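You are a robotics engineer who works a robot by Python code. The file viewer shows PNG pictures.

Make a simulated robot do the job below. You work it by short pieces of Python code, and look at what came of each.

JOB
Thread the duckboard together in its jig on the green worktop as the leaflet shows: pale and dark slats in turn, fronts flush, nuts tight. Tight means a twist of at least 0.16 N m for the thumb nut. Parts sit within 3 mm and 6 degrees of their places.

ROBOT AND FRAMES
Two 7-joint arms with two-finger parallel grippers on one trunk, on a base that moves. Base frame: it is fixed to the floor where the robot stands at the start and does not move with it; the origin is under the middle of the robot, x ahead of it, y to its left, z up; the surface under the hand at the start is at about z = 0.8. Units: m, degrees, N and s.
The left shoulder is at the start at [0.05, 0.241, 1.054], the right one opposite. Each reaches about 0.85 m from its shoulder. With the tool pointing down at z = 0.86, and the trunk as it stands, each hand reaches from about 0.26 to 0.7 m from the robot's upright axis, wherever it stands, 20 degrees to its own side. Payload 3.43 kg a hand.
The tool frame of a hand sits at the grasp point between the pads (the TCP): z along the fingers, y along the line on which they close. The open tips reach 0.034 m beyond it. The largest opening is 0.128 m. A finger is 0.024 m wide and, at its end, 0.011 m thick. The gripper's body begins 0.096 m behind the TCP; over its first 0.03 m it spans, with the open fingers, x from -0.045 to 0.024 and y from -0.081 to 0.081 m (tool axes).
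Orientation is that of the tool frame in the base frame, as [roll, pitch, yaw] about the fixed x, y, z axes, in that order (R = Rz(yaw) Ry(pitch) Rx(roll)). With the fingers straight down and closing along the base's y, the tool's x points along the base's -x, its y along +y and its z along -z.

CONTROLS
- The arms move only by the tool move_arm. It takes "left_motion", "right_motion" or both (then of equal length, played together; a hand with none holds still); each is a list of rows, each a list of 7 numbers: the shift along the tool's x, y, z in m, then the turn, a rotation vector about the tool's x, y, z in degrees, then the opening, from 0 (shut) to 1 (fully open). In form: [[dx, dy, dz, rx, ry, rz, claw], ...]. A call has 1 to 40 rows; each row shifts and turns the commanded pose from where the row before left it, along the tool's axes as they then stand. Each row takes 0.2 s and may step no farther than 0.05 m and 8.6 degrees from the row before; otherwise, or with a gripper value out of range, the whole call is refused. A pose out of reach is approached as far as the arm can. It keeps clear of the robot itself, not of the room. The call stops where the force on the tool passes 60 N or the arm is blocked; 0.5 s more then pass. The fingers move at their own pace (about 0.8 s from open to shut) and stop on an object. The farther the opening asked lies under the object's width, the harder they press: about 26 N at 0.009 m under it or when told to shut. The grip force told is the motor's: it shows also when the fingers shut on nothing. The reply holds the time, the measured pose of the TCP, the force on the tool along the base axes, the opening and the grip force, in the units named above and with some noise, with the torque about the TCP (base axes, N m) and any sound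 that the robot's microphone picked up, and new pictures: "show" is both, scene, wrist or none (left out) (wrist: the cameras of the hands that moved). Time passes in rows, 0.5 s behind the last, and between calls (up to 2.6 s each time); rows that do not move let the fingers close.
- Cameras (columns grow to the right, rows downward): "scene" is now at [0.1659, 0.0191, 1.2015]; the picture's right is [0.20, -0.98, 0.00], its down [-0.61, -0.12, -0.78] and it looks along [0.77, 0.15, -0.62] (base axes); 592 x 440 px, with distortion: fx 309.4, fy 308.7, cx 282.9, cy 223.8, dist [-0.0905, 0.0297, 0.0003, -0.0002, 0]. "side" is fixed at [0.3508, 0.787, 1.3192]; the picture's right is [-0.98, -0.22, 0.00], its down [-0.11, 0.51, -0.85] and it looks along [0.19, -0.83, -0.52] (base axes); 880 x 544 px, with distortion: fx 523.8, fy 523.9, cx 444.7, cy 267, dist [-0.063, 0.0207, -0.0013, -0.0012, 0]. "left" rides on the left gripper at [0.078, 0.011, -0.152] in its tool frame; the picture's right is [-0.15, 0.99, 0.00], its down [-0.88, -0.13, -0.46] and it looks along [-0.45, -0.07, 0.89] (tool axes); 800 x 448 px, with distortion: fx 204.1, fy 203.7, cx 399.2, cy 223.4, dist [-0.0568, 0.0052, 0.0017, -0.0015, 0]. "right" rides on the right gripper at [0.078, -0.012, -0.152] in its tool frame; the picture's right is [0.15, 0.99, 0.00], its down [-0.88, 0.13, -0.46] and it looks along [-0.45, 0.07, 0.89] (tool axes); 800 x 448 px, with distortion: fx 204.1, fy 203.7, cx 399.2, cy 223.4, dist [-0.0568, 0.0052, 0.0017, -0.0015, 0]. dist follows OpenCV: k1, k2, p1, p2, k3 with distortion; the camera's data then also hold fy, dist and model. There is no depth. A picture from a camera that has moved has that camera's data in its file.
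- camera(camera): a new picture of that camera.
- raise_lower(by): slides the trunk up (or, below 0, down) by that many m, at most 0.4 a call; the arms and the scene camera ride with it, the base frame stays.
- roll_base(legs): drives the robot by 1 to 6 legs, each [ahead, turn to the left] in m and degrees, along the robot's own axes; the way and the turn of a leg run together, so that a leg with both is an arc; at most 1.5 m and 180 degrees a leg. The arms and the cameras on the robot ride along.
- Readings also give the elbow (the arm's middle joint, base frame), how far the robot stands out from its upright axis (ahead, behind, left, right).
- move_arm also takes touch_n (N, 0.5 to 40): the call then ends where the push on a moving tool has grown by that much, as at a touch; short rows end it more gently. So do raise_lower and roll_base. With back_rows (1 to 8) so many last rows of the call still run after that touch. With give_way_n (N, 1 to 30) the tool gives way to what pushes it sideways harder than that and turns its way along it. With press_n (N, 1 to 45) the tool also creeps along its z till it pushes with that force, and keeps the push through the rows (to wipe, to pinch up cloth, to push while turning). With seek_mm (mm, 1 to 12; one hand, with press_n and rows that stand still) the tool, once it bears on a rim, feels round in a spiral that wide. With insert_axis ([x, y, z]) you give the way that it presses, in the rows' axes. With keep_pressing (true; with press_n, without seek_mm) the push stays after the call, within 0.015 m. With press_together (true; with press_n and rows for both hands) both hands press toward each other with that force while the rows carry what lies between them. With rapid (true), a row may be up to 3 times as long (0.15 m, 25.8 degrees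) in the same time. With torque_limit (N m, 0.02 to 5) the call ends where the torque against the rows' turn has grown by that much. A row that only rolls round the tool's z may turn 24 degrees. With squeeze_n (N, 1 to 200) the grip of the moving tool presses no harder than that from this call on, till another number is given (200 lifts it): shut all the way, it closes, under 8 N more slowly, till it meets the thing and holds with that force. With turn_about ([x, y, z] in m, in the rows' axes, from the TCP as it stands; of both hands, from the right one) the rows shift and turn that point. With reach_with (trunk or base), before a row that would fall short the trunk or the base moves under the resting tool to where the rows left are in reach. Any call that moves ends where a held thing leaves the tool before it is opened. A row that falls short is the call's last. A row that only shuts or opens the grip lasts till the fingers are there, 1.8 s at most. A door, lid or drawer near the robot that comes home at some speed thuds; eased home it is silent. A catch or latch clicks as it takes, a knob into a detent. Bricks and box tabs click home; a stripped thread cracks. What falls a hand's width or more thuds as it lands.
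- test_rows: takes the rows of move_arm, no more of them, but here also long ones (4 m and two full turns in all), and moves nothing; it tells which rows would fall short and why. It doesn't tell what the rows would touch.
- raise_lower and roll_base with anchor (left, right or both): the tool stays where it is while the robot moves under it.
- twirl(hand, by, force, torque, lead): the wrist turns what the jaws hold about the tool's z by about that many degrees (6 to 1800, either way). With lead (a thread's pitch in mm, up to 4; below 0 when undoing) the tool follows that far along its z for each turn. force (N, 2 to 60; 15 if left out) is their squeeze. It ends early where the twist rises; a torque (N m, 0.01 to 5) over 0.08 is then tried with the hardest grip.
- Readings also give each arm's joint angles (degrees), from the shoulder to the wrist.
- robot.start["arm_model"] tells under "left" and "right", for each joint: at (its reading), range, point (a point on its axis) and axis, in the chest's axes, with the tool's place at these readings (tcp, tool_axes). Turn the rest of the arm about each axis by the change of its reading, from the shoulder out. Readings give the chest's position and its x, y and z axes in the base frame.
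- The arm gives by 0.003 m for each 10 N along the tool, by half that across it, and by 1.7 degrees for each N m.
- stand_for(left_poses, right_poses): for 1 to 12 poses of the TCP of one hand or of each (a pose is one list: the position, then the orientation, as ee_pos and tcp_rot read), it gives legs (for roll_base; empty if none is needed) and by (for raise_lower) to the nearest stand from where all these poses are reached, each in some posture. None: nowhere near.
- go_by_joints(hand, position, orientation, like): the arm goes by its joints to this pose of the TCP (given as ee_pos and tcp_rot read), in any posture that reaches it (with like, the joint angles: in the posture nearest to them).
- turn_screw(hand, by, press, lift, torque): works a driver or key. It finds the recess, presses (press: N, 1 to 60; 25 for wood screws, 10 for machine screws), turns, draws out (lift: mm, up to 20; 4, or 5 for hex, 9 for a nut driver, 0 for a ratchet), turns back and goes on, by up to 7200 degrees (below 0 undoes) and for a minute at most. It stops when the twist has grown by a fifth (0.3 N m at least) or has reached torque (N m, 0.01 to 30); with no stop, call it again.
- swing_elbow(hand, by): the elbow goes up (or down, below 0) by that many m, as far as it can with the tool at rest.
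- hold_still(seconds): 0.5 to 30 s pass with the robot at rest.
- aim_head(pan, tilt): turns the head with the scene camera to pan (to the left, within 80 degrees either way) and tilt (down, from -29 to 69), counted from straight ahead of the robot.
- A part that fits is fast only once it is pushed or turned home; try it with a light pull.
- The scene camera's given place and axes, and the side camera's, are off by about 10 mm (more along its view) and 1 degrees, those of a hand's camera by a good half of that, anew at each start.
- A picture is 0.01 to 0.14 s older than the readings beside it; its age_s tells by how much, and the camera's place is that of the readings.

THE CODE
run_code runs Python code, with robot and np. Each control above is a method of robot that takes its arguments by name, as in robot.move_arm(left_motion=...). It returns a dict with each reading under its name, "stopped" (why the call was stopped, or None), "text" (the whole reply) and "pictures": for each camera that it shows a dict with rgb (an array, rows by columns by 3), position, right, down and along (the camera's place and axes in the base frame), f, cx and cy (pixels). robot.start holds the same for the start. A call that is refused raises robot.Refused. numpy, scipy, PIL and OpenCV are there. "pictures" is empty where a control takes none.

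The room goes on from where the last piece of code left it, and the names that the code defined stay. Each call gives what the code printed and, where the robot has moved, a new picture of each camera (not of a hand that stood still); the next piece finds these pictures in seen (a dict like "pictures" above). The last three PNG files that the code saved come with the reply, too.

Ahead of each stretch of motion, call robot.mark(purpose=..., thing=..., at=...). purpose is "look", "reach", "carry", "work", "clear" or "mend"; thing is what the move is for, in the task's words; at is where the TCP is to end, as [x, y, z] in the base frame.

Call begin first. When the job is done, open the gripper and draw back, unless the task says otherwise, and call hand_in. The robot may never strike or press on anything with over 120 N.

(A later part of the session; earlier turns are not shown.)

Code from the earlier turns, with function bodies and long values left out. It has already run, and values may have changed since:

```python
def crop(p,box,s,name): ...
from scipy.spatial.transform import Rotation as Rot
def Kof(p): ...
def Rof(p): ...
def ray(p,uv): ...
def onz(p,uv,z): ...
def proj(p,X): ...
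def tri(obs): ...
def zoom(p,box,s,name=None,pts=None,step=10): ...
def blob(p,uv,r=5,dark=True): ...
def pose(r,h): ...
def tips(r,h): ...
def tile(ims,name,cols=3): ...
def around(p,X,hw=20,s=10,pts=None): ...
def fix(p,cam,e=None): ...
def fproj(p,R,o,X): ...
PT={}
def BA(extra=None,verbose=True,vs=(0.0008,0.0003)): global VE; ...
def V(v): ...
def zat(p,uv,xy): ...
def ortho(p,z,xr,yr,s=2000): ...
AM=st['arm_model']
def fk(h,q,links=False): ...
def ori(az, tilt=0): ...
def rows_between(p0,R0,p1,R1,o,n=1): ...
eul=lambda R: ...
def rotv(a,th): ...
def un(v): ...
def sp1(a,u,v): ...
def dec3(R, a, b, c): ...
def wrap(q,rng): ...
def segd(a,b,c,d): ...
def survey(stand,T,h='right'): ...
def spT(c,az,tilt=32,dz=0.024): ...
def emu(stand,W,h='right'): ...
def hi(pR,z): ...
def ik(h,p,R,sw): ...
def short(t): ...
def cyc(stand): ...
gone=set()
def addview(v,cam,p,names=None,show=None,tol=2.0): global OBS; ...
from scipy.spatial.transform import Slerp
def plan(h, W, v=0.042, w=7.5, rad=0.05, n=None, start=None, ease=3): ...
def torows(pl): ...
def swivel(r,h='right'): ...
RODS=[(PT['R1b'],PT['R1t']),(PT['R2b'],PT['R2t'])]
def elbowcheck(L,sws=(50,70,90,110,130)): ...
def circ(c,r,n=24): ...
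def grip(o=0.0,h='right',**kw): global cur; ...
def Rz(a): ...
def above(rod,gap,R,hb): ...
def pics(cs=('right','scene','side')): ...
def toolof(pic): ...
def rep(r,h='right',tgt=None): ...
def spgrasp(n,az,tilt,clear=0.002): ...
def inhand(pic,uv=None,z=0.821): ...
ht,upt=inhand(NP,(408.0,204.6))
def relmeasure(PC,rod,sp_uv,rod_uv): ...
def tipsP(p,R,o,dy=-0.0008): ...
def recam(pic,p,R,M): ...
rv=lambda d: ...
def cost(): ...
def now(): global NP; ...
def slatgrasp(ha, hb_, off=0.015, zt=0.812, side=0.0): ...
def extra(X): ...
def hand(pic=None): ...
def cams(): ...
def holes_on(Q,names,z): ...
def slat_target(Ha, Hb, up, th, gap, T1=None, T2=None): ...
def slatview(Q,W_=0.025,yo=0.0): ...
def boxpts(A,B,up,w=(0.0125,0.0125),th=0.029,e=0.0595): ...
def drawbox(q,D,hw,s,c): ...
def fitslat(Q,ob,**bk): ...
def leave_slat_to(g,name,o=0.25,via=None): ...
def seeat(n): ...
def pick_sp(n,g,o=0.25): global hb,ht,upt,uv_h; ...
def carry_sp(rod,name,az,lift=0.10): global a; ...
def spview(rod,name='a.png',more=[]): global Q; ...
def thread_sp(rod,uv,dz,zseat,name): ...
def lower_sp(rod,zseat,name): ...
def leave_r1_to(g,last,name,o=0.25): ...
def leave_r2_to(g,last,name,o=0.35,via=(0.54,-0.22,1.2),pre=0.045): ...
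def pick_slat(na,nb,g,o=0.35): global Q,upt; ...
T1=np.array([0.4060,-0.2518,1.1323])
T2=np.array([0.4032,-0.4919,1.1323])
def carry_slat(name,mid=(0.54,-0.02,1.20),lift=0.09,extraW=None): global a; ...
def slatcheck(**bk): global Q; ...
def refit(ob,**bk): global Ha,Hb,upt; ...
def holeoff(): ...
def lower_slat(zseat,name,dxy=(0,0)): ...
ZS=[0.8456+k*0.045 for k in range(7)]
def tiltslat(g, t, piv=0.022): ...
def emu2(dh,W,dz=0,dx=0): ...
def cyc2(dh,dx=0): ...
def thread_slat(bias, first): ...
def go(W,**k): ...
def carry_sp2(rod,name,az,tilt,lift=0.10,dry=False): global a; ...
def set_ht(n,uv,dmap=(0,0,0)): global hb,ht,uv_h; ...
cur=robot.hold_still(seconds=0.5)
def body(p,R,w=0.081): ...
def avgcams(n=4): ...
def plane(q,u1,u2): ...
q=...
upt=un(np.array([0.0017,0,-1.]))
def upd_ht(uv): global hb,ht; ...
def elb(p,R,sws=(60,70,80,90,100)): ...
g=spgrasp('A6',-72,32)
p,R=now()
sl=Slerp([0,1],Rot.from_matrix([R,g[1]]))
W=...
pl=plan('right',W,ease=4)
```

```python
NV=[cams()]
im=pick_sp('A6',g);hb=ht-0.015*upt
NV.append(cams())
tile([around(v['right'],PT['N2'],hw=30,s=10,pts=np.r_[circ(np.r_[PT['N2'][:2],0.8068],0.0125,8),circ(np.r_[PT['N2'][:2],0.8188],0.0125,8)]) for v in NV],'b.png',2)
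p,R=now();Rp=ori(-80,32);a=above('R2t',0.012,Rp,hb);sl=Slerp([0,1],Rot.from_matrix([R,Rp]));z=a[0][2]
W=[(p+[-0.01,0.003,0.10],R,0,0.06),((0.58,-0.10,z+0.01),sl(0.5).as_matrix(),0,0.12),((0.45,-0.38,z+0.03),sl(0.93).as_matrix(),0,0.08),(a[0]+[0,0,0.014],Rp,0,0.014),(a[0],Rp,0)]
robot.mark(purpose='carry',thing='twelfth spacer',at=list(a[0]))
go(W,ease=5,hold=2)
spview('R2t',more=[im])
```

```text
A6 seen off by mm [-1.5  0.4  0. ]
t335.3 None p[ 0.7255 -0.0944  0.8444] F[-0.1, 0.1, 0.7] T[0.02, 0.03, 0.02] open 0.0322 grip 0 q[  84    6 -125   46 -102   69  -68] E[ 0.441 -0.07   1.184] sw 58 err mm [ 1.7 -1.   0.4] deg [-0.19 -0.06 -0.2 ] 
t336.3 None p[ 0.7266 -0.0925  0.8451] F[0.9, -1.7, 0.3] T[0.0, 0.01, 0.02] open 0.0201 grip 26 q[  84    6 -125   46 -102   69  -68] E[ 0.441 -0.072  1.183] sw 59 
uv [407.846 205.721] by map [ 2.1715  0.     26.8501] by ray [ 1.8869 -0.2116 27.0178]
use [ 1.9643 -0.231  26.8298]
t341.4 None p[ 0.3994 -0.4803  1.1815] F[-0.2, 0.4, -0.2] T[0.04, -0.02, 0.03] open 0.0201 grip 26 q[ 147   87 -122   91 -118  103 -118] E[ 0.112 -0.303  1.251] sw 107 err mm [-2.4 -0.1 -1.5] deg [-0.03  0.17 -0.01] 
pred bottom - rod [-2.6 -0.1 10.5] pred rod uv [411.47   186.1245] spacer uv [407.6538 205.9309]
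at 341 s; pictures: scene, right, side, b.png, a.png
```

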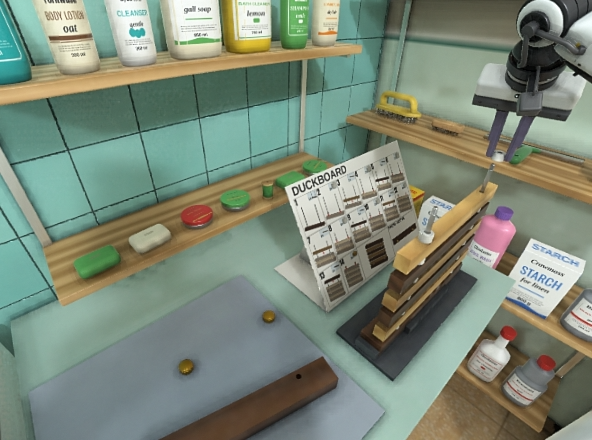

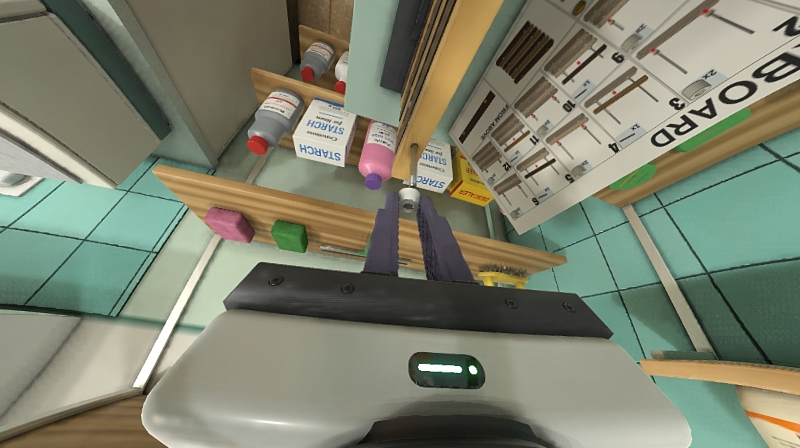

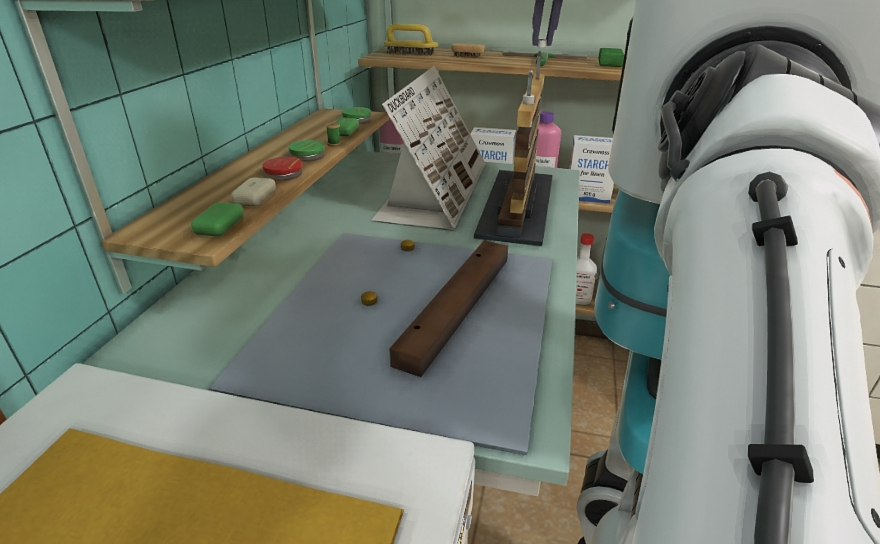

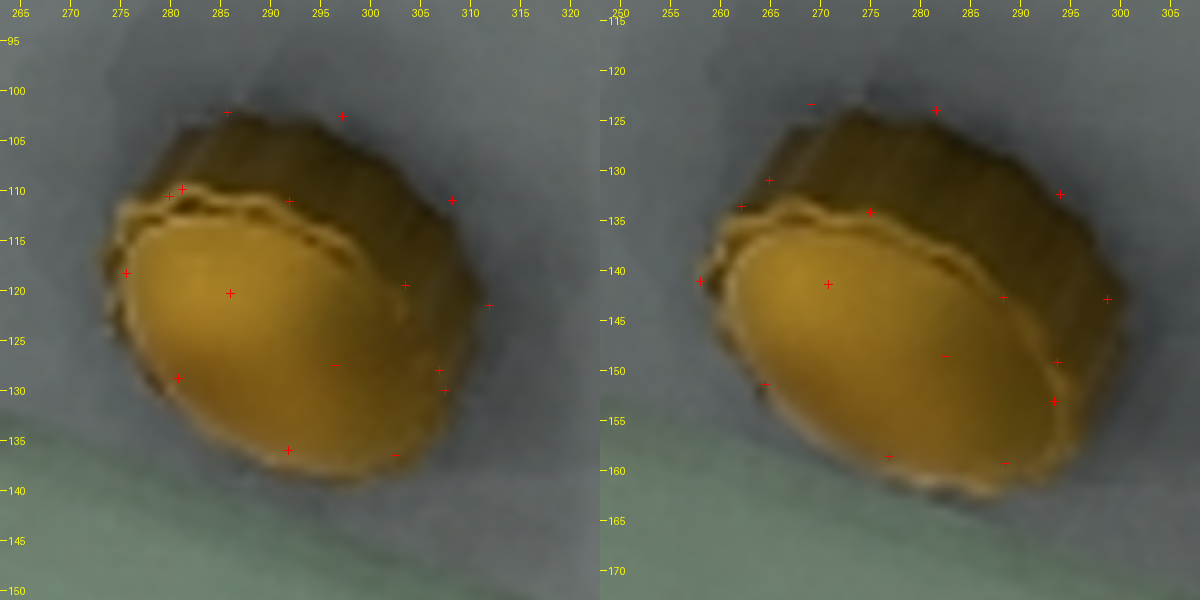

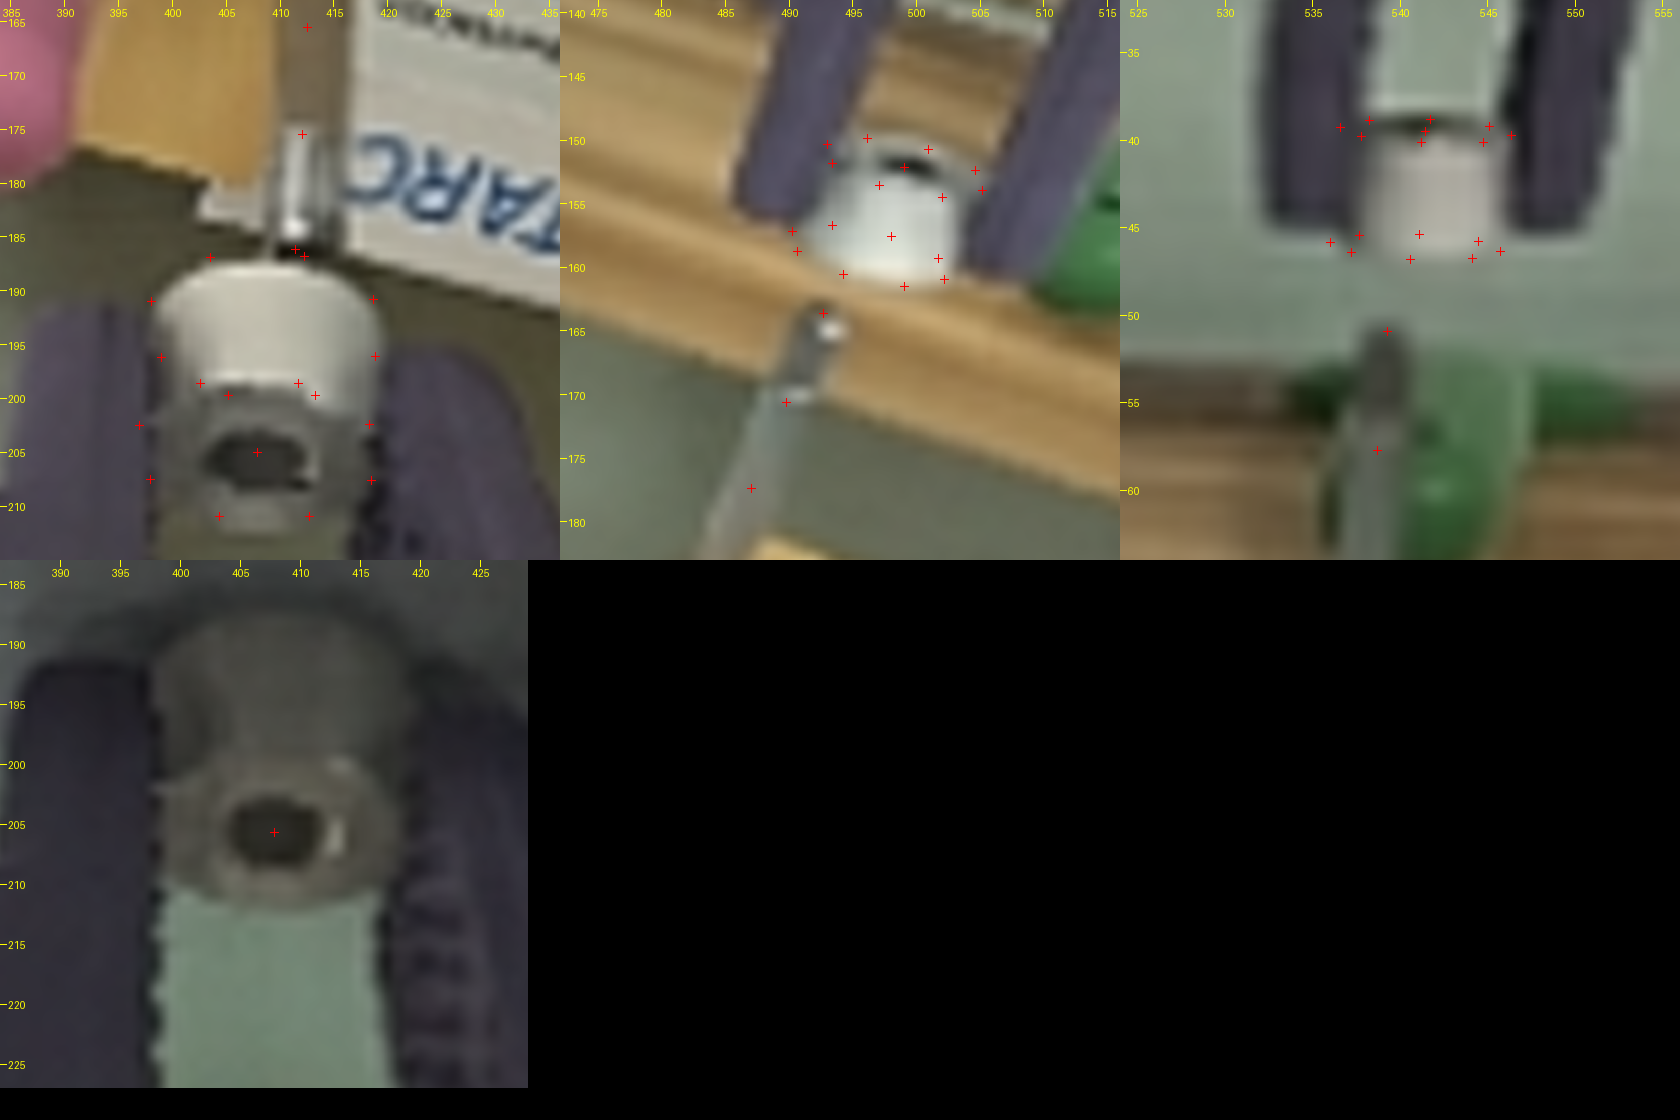

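```python
ok=thread_sp('R2t',(412.0,186.6),0.0003,ZS[5],'twelfth spacer');print(ok)
```

```text
correction [ 3.2 -0.1  0. ] gap 0.010238649863142602
t343.4 None p[ 0.4021 -0.4808  1.1498] F[-1.0, 0.9, 0.7] T[0.01, 0.0, -0.04] open 0.0201 grip 27 q[ 144   89 -123   93 -119  100 -115] E[ 0.108 -0.305  1.242] sw 105 err mm [-0.5 -0.4 -1.5] deg [0. 0. 0.] 
t344.6 None p[ 0.4    -0.4807  1.1136] F[0.3, 0.3, 0.7] T[0.01, -0.01, 0.02] open 0.0201 grip 26 q[ 141   92 -124   96 -121   95 -113] E[ 0.096 -0.308  1.228] sw 103 err mm [-1.4 -0.5  0.7] deg [-0.01 -0.52  0.02] 
spacer at [ 0.4024 -0.4931  1.0748]
True
at 345 s; pictures: scene, right, side
```

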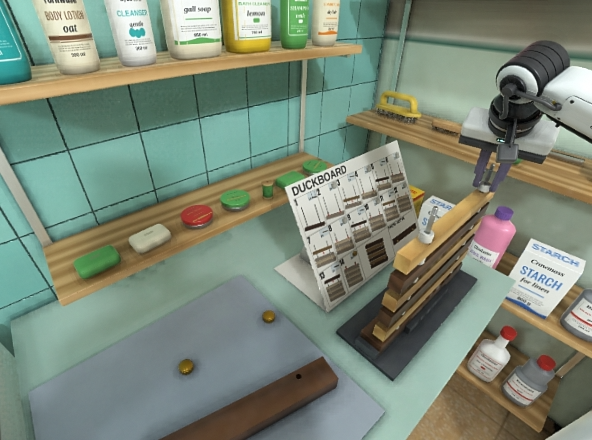

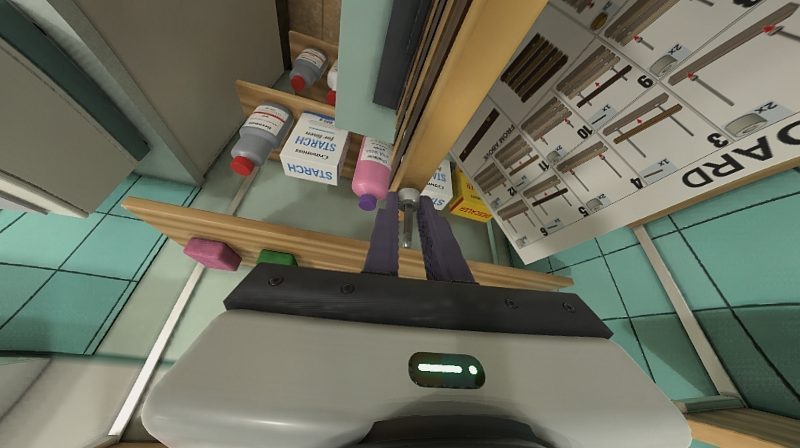

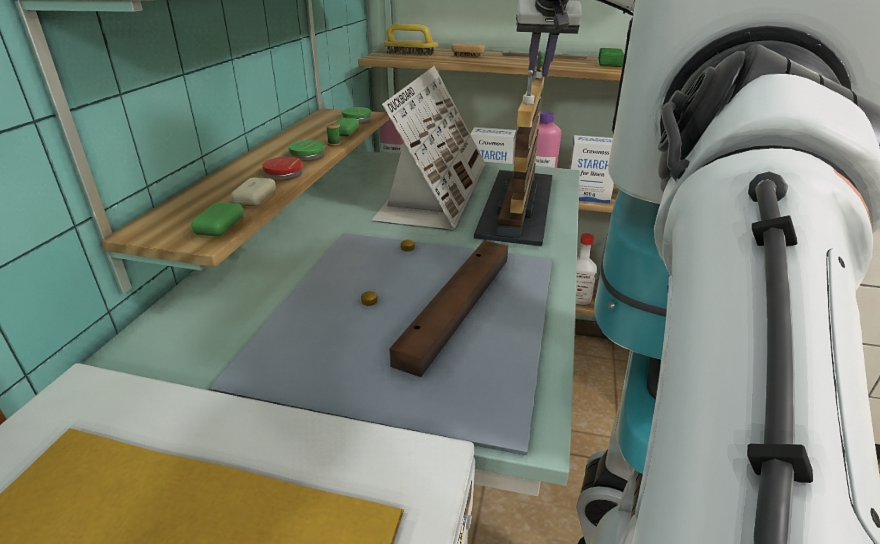

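```python
Q=avgcams()
D=boxpts(PT['Wa'],PT['Wb'],np.array([0,0,1.]),w=(0.036,0.012),th=0.035)
M=(PT['Wa']+PT['Wb'])/2
tile([drawbox(Q['scene'],D,105,4,M+[0,-0.03,-0.015]),drawbox(Q['side'],D,75,5.6,M+[-0.01,0.01,-0.015])],'a.png',2)
holes_on({k:Q[k] for k in('scene','side')},['Wa','Wb'],PT['Wa'][2])
zoom(Q['side'],(470,60,560,250),6,'b.png')
```

```text
Wa side [416.5 327. ] moved mm [0.2 0.1 0. ] tool [ 694.6  229.8 -112.1]
Wb scene [298. 376.] moved mm [-0.   0.3  0.1] tool [507.1 135.3   4.5]
Wb side [477.9 254.9] moved mm [-0.2  0.3  0.1] tool [507.1 135.1   4.5]
at 345 s; pictures: a.png, b.png
```

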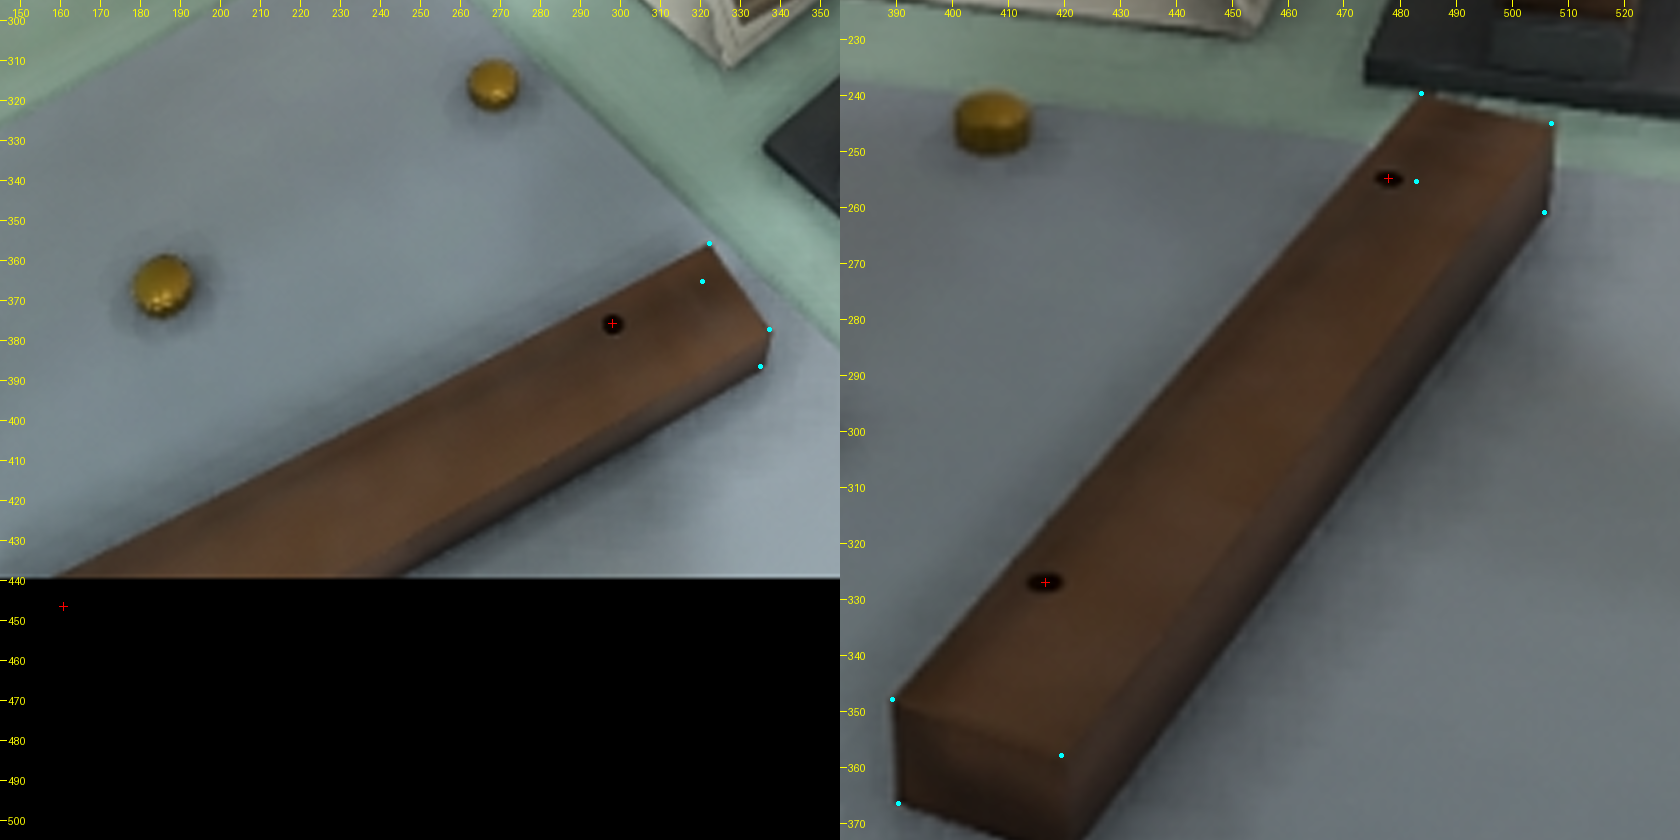

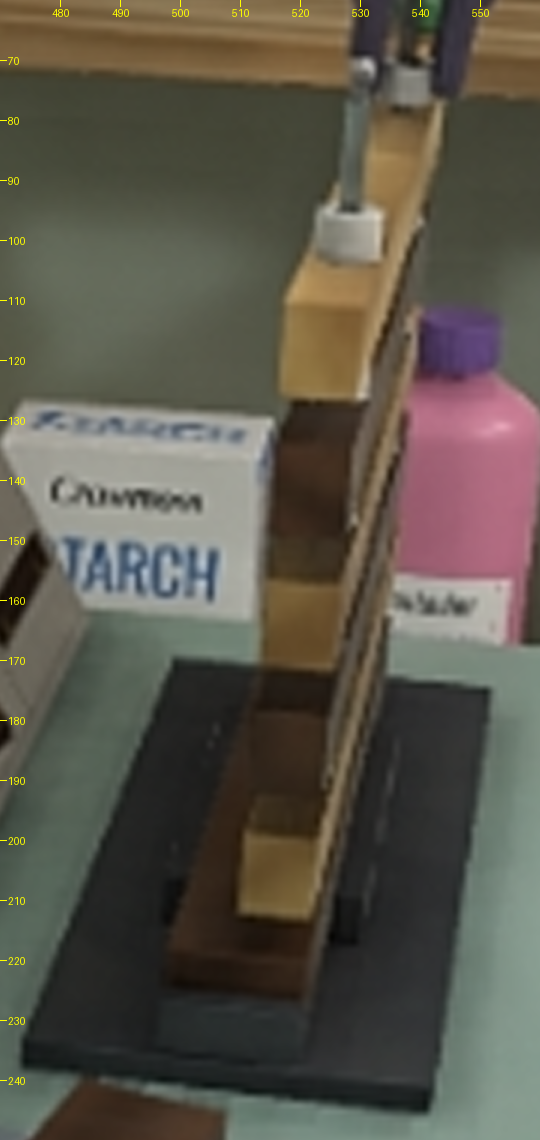

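```python
g=slatgrasp('Wa','Wb',off=0,zt=0.812,side=-0.012);az0=np.degrees(np.arctan2(*(PT['Wb']-PT['Wa'])[[1,0]]));print(g[0],az0)
TH=0.035;uptW=np.array([0,0,-1.]);HaW=g[1].T@(PT['Wb']-g[0]);HbW=g[1].T@(PT['Wa']-g[0]);print(HaW,HbW)
aW=slat_target(HaW,HbW,uptW,TH,0.012,T1,T2);print(aW[0],np.degrees(np.arctan2(-aW[1][1,0],-aW[1][0,0])))
p,R=now();sl=Slerp([0,1],Rot.from_matrix([R,g[1]]))
W0=[(p+[-0.003,0.02,0.035],R,0.27,0.02),((p[0],p[1]+0.025,1.2),sl(0.1).as_matrix(),0.3,0.04),((0.48,-0.17,1.2),sl(0.6).as_matrix(),0.5,0.08),(g[0]+[0.0,-0.01,0.14],g[1],0.56,0.08),(g[0]+[0,0,0.048],g[1],0.56)]
def railW(p,R,a):
    return [(p+[0.004,0,0.05],R,0,0.03),((0.54,0.07,1.0),ori(-165),0,0.08),((0.53,0.02,1.16),ori(-240),0,0.08),((0.47,-0.14,1.215),ori(-268),0,0.08),(a[0]+[0.01,0.04,0.022],a[1],0,0.03),(a[0],a[1],0)]
W1=railW(*g,aW)
pl0=plan('right',W0,ease=4);print(len(pl0[1]),elbowcheck(pl0[1],(60,70,80,90,100)))
pl1=plan('right',W1,ease=5,start=g);print(len(pl1[1]),elbowcheck(pl1[1],(60,70,80,90,100)))
low=(aW[0]-[0,0,1.1443-1.0856],aW[1],0)
allW=[x[:2] for x in W0[1::2]]+[g]+[x[:2] for x in W1]+[low[:2]]
print(emu2(0,allW))
elb(*g);elb(*aW,sws=(80,90,100,110))
for p_,R_,o_ in pl1[1]:
    e=[p_+R_@[s*0.18,0,0.04] for s in(1,-1)];print(p_.round(3),e[0].round(3),e[1].round(3))
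print([l for l in cur['text'].split('\n') if l.startswith('stands')])
```

```text
[0.4768 0.0833 0.846 ] -103.08686616873476
[-0.1201  0.012   0.0046] [0.1201 0.012  0.0045]
[ 0.4166 -0.372   1.1838] 89.33185793167127
22 {60: np.float64(0.19), 70: np.float64(0.149), 80: np.float64(0.11), 90: np.float64(0.079), 100: np.float64(0.07)}
34 {60: np.float64(0.172), 70: np.float64(0.132), 80: np.float64(0.096), 90: np.float64(0.074), 100: np.float64(0.072)}
every row is in reach
60 [  99   21 -130  112  -96   53    2] [ 0.412 -0.147  1.264] [0.477 0.083 1.082] rod 0.169 top rail axis 0.154
70 [  92   26 -121  112 -101   61    1] [ 0.402 -0.168  1.229] [0.477 0.083 1.082] rod 0.128 top rail axis 0.12
80 [  83   29 -111  112 -105   69   -1] [ 0.388 -0.182  1.192] [0.477 0.083 1.082] rod 0.094 top rail axis 0.086
90 [  74   32 -101  112 -110   77   -4] [ 0.373 -0.19   1.154] [0.477 0.083 1.082] rod 0.074 top rail axis 0.058
100 [  65   32  -90  112 -115   85   -7] [ 0.356 -0.19   1.115] [0.477 0.083 1.082] rod 0.08 top rail axis 0.053
80 [ 167   66 -160   77  -68  101   77] [ 0.137 -0.283  1.356] [ 0.417 -0.372  1.42 ] rod 0.294 top rail axis 0.306
90 [ 159   72 -144   77  -76  107   79] [ 0.141 -0.294  1.328] [ 0.417 -0.372  1.42 ] rod 0.284 top rail axis 0.297
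100 [ 143   76 -121   77  -83  113   80] [ 0.15  -0.301  1.3  ] [ 0.417 -0.372  1.42 ] rod 0.273 top rail axis 0.285
110 [117  77 -88  77 -90 119  80] [ 0.163 -0.305  1.273] [ 0.417 -0.372  1.42 ] rod 0.258 top rail axis 0.269
[0.477 0.083 0.854] [0.518 0.259 0.814] [ 0.437 -0.092  0.814]
[0.479 0.083 0.871] [0.52  0.259 0.831] [ 0.438 -0.092  0.831]
[0.483 0.083 0.895] [0.524 0.258 0.855] [ 0.443 -0.093  0.855]
[0.487 0.082 0.905] [0.545 0.252 0.865] [ 0.43  -0.089  0.865]
[0.493 0.081 0.918] [0.572 0.242 0.878] [ 0.414 -0.081  0.878]
[0.5   0.079 0.93 ] [0.599 0.229 0.89 ] [ 0.401 -0.071  0.89 ]
[0.507 0.077 0.942] [0.624 0.214 0.902] [ 0.39  -0.059  0.902]
[0.514 0.076 0.955] [0.648 0.196 0.915] [ 0.38  -0.045  0.915]
[0.52  0.074 0.968] [0.668 0.176 0.928] [ 0.372 -0.029  0.928]
[0.525 0.071 0.981] [0.685 0.154 0.941] [ 0.365 -0.012  0.941]
[0.529 0.068 0.996] [0.698 0.13  0.956] [0.36  0.007 0.956]
[0.532 0.065 1.01 ] [0.708 0.104 0.97 ] [0.357 0.025 0.97 ]
[0.534 0.061 1.024] [0.713 0.078 0.984] [0.355 0.045 0.984]
[0.535 0.057 1.038] [0.715 0.051 0.998] [0.355 0.064 0.998]
[0.536 0.053 1.053] [0.713 0.024 1.013] [0.358 0.083 1.013]
[0.536 0.049 1.068] [ 0.708 -0.003  1.028] [0.363 0.1   1.028]
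[0.535 0.044 1.083] [ 0.699 -0.029  1.043] [0.37  0.117 1.043]
[0.534 0.039 1.098] [ 0.687 -0.055  1.058] [0.38  0.132 1.058]
[0.532 0.032 1.112] [ 0.672 -0.08   1.072] [0.391 0.145 1.072]
[0.53  0.025 1.125] [ 0.655 -0.105  1.085] [0.405 0.154 1.085]
[0.527 0.017 1.137] [ 0.635 -0.128  1.097] [0.42  0.161 1.097]
[0.524 0.006 1.15 ] [ 0.612 -0.151  1.11 ] [0.435 0.162 1.11 ]
[ 0.513 -0.026  1.173] [ 0.581 -0.193  1.133] [0.444 0.141 1.133]
[ 0.499 -0.062  1.188] [ 0.548 -0.235  1.148] [0.451 0.111 1.148]
[ 0.486 -0.099  1.2  ] [ 0.515 -0.277  1.16 ] [0.457 0.079 1.16 ]
[ 0.474 -0.137  1.207] [ 0.482 -0.317  1.167] [0.465 0.042 1.167]
[ 0.462 -0.177  1.211] [ 0.467 -0.357  1.171] [0.458 0.003 1.171]
[ 0.453 -0.217  1.211] [ 0.456 -0.397  1.171] [ 0.45  -0.037  1.171]
[ 0.444 -0.257  1.209] [ 0.445 -0.437  1.169] [ 0.442 -0.077  1.169]
[ 0.435 -0.297  1.208] [ 0.434 -0.477  1.167] [ 0.435 -0.117  1.168]
[ 0.427 -0.328  1.204] [ 0.425 -0.508  1.164] [ 0.429 -0.148  1.164]
[ 0.422 -0.351  1.195] [ 0.42  -0.531  1.155] [ 0.424 -0.171  1.156]
[ 0.418 -0.365  1.188] [ 0.416 -0.545  1.148] [ 0.42  -0.185  1.148]
[ 0.417 -0.372  1.184] [ 0.415 -0.552  1.144] [ 0.419 -0.192  1.144]
['stands out: [0.443, 0.28, 0.604, 0.703]']
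at 345 s; pictures: scene, side
```

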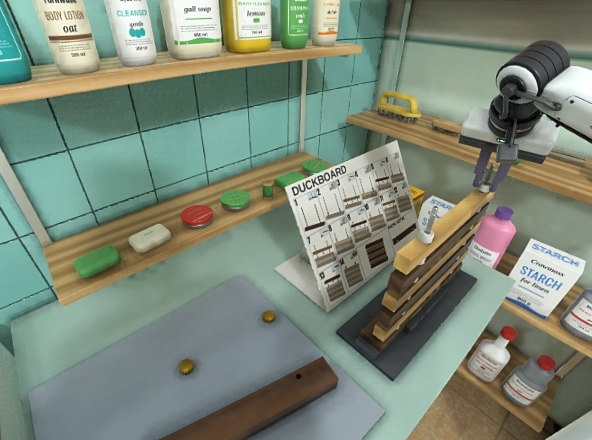

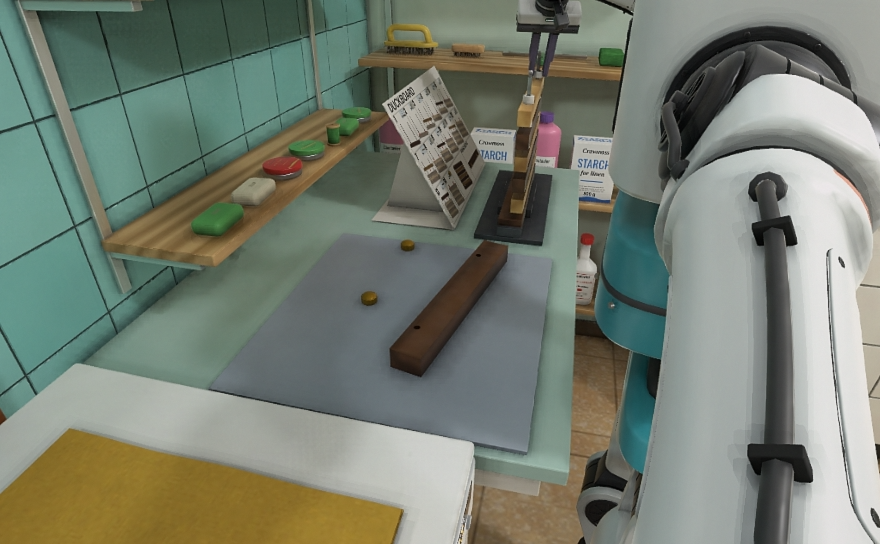

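```python
p,R=now();sl=Slerp([0,1],Rot.from_matrix([R,g[1]]))
W0=[(p+[-0.003,0.02,0.035],R,0.27,0.02),((p[0],p[1]+0.025,1.2),sl(0.1).as_matrix(),0.3,0.04),((0.48,-0.15,1.2),sl(0.6).as_matrix(),0.5,0.08),(g[0]+[0.0,-0.008,0.17],g[1],0.56,0.07),(g[0]+[0,0,0.09],g[1],0.56)]
pl0=plan('right',W0,ease=4);print(elbowcheck(pl0[1],(70,80,90,100,110)))
robot.mark(purpose='clear',thing='twelfth spacer',at=[p[0],p[1]+0.025,1.2])
grip(0.27)
robot.mark(purpose='reach',thing='top rail',at=list(g[0]))
go(W0,ease=4,hold=1,minclear=0.075)
q=hand()
for n in('Wa','Wb'):
    uv=proj(q,PT[n]);print(n,uv)
    if 12<uv[1]<268:
        b=blob(q,uv,int(np.ceil(q['f']*0.005/((PT[n]-q['position'])@Rof(q)[:,2])+2)));print(((onz(q,b,PT[n][2])-PT[n])*1e3).round(1))
```

```text
{70: np.float64(0.17), 80: np.float64(0.128), 90: np.float64(0.091), 100: np.float64(0.071), 110: np.float64(0.071)}
t345.4 None p[ 0.4014 -0.4814  1.1146] F[0.3, -0.3, 0.4] T[-0.03, 0.01, 0.04] open 0.0345 grip 0 q[ 141   92 -124   96 -121   96 -113] E[ 0.095 -0.305  1.228] sw 103 
Traceback (most recent call last):
  File "code112", line 7, in <module>
    go(W0,ease=4,hold=1,minclear=0.075)
    ~~^^^^^^^^^^^^^^^^^^^^^^^^^^^^^^^^^
  File "code79", line 4, in go
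    k.setdefault('minclear',MINCLEAR);return go0(W,**k)
                                             ~~~^^^^^^^
  File "code33", line 18, in go
    if min(ec.values())<minclear: raise RuntimeError(str(ec))
                                  ^^^^^^^^^^^^^^^^^^^^^^^^^^^
RuntimeError: {70: np.float64(0.17), 80: np.float64(0.128), 90: np.float64(0.092), 100: np.float64(0.072)}
at 345 s; pictures: scene, right, side
```

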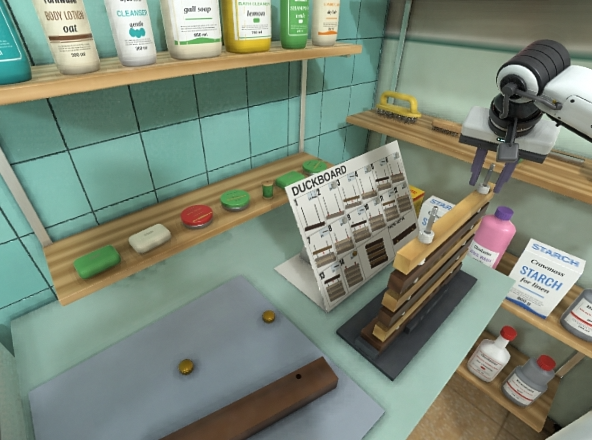

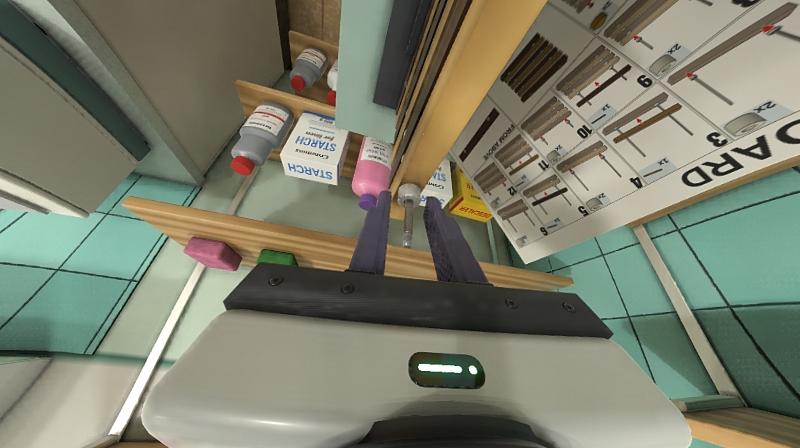

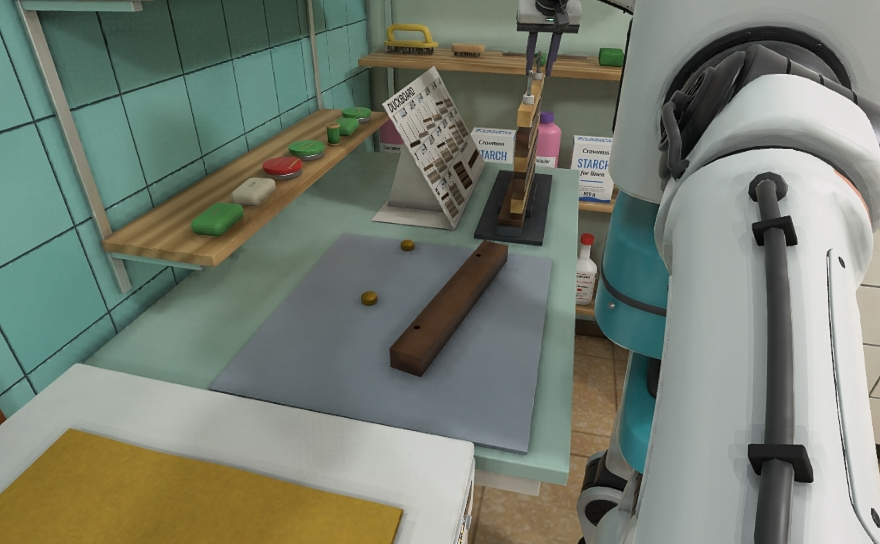

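```python
p,R=now();sl=Slerp([0,1],Rot.from_matrix([R,g[1]]))
W0=[(p+[-0.003,0.02,0.035],R,0.27,0.02),((p[0],p[1]+0.025,1.2),sl(0.1).as_matrix(),0.3,0.04),((0.48,-0.13,1.2),sl(0.6).as_matrix(),0.5,0.08),(g[0]+[0.0,-0.015,0.24],g[1],0.56,0.07),(g[0]+[0,0,0.17],g[1],0.56)]
pl0=plan('right',W0,ease=4);print(elbowcheck(pl0[1],(70,80,90,100,110)))
go(W0,ease=4,minclear=0.078)
q=hand()
for n in('Wa','Wb'):
    uv=proj(q,PT[n]);print(n,uv)
    if 12<uv[1]<268:
        b=blob(q,uv,int(np.ceil(q['f']*0.005/((PT[n]-q['position'])@Rof(q)[:,2])+2)));print(((onz(q,b,PT[n][2])-PT[n])*1e3).round(1))
```

```text
{70: np.float64(0.21), 80: np.float64(0.167), 90: np.float64(0.125), 100: np.float64(0.091), 110: np.float64(0.077)}
t350.0 None p[0.4781 0.0845 1.016 ] F[0.7, -0.8, -0.8] T[-0.04, 0.01, -0.02] open 0.0721 grip 0 q[ 118   29 -117  118  -73   69   -7] E[ 0.367 -0.174  1.358] sw 63 err mm [1.3 1.2 0. ] deg [-0.05  0.22 -0.31] 
Wa [424.417   88.1552]
[-1.3  0.7  0. ]
Wb [401.3356 235.7175]
[-1.   0.4  0. ]
at 350 s; pictures: scene, right, side
```

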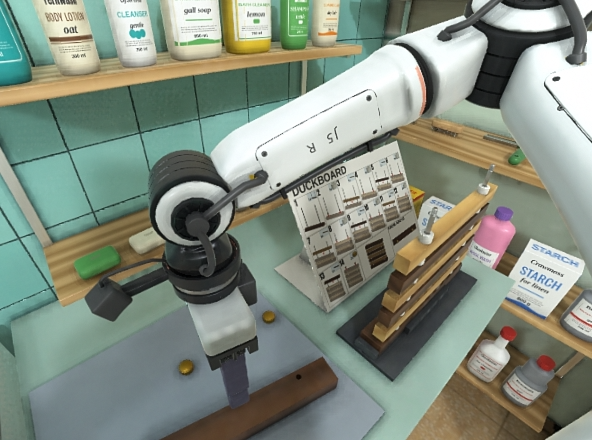

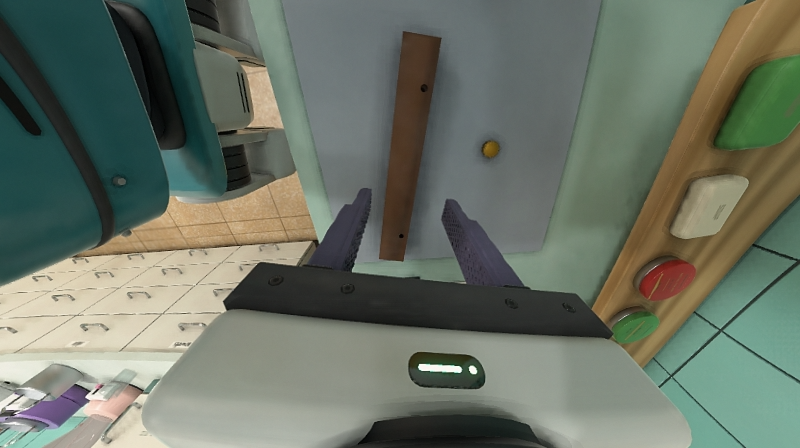

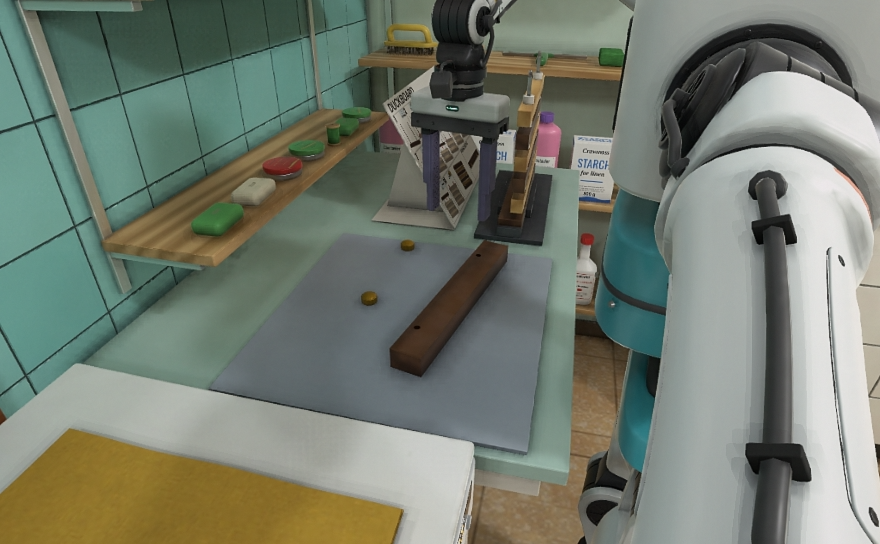

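```python
go([(g[0]+[-0.0005,0.0002,0.05],g[1],0.56,0.01),(g[0]+[-0.0005,0.0002,0],g[1],0.56)],v=0.028,ease=4,minclear=0.07)
grip(0.0)
Q=cams();holes_on(Q,['Wa','Wb'],PT['Wa'][2]);p,R=now();upt=R.T@[0,0,1.];print(upt)
```

```text
t352.6 None p[0.4761 0.084  0.8462] F[0.3, 0.2, 0.7] T[0.0, -0.01, 0.02] open 0.0721 grip 0 q[  98   24 -126  113  -97   56    1] E[ 0.407 -0.159  1.251] sw 64 err mm [-0.2  0.5  0.2] deg [0.31 0.03 0.29] 
t353.9 None p[0.4761 0.0841 0.8458] F[0.9, -1.0, 0.7] T[-0.06, 0.1, -0.06] open 0.0497 grip 26 q[  98   24 -127  112  -97   56    1] E[ 0.407 -0.159  1.251] sw 64 
Wa right [457.4  52.5] moved mm [-0.5  0.9  0. ] tool [120.2  12.8   4.9]
Wa side [416.6 327. ] moved mm [0.2 0.  0. ] tool [119.5  13.6   4.9]
Wb scene [298.2 373.9] moved mm [0.  0.2 0.1] tool [-120.6   12.2    3.7]
[ 0.0052 -0.     -1.    ]
at 354 s; pictures: scene, right, side
```

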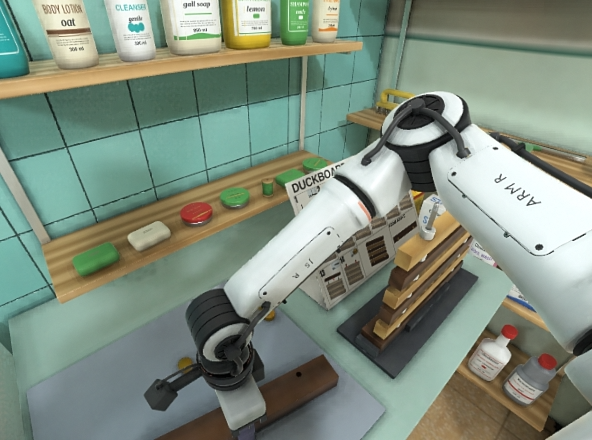

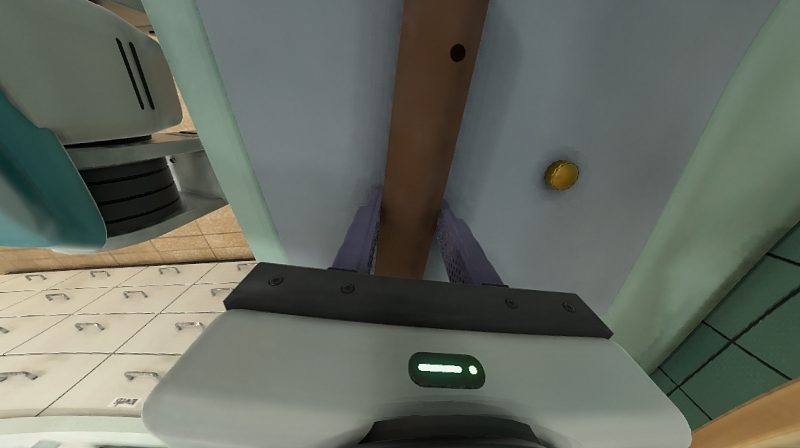

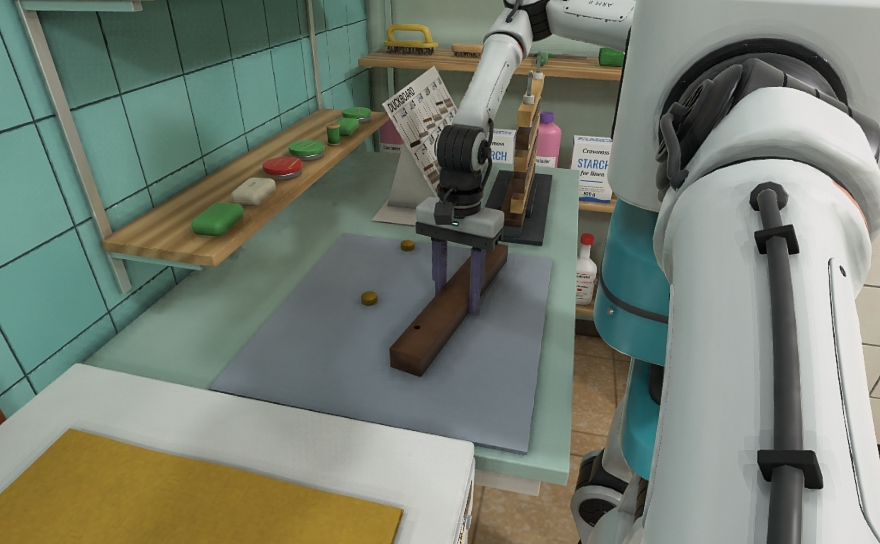

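```python
TH=0.035;Hb=np.array([0.1200,0.0126,0.0049]);Ha=np.array([-0.1201,0.0123,0.0037]);gone.add('W')
p,R=now();a=slat_target(Ha,Hb,upt,TH,0.013,T1,T2)
robot.mark(purpose='carry',thing='top rail',at=list(a[0]))
go(railW(p,R,a),ease=5,hold=2,minclear=0.07)
def railcheck():
    global Q
    Q=cams();p,R=now();up=R@upt;q=Q['right']
    uv=blob(q,proj(q,p+R@Hb),13);print('hand uv',uv,'pred',proj(q,p+R@Hb))
    print('a-T1',((p+R@Ha-up*TH-T1)*1e3).round(1),'b-T2',((p+R@Hb-up*TH-T2)*1e3).round(1))
    s=Q['scene'];u0=proj(s,p+R@Ha);print('scene hole a off px',blob(s,u0,6)-u0)
    D=boxpts(p+R@Ha,p+R@Hb,up,th=TH,w=(0.0125,0.0375));M=(D['a']+D['b'])/2
    tile([drawbox(Q['scene'],D,66,7,M+[0.01,0.035,-0.01]),drawbox(Q['side'],D,33,14,M+[0.01,0.02,-0.015])],'a.png',2)
railcheck()
```

```text
t361.6 None p[ 0.4154 -0.3725  1.1856] F[-0.5, -0.3, -4.1] T[0.01, -0.01, 0.02] open 0.0497 grip 26 q[ 148   74 -126   77  -82  112   80] E[ 0.149 -0.298  1.304] sw 98 err mm [-1.6 -0.5  1. ] deg [-0.41  0.11 -0.2 ] 
hand uv [457.7257  52.9672] pred [457.0257  52.9239]
a-T1 [-1.3 -0.7 13.2] b-T2 [-2.1 -0.7 14.9]
scene hole a off px [-0.5794  0.4327]
at 362 s; pictures: scene, right, side, a.png
```

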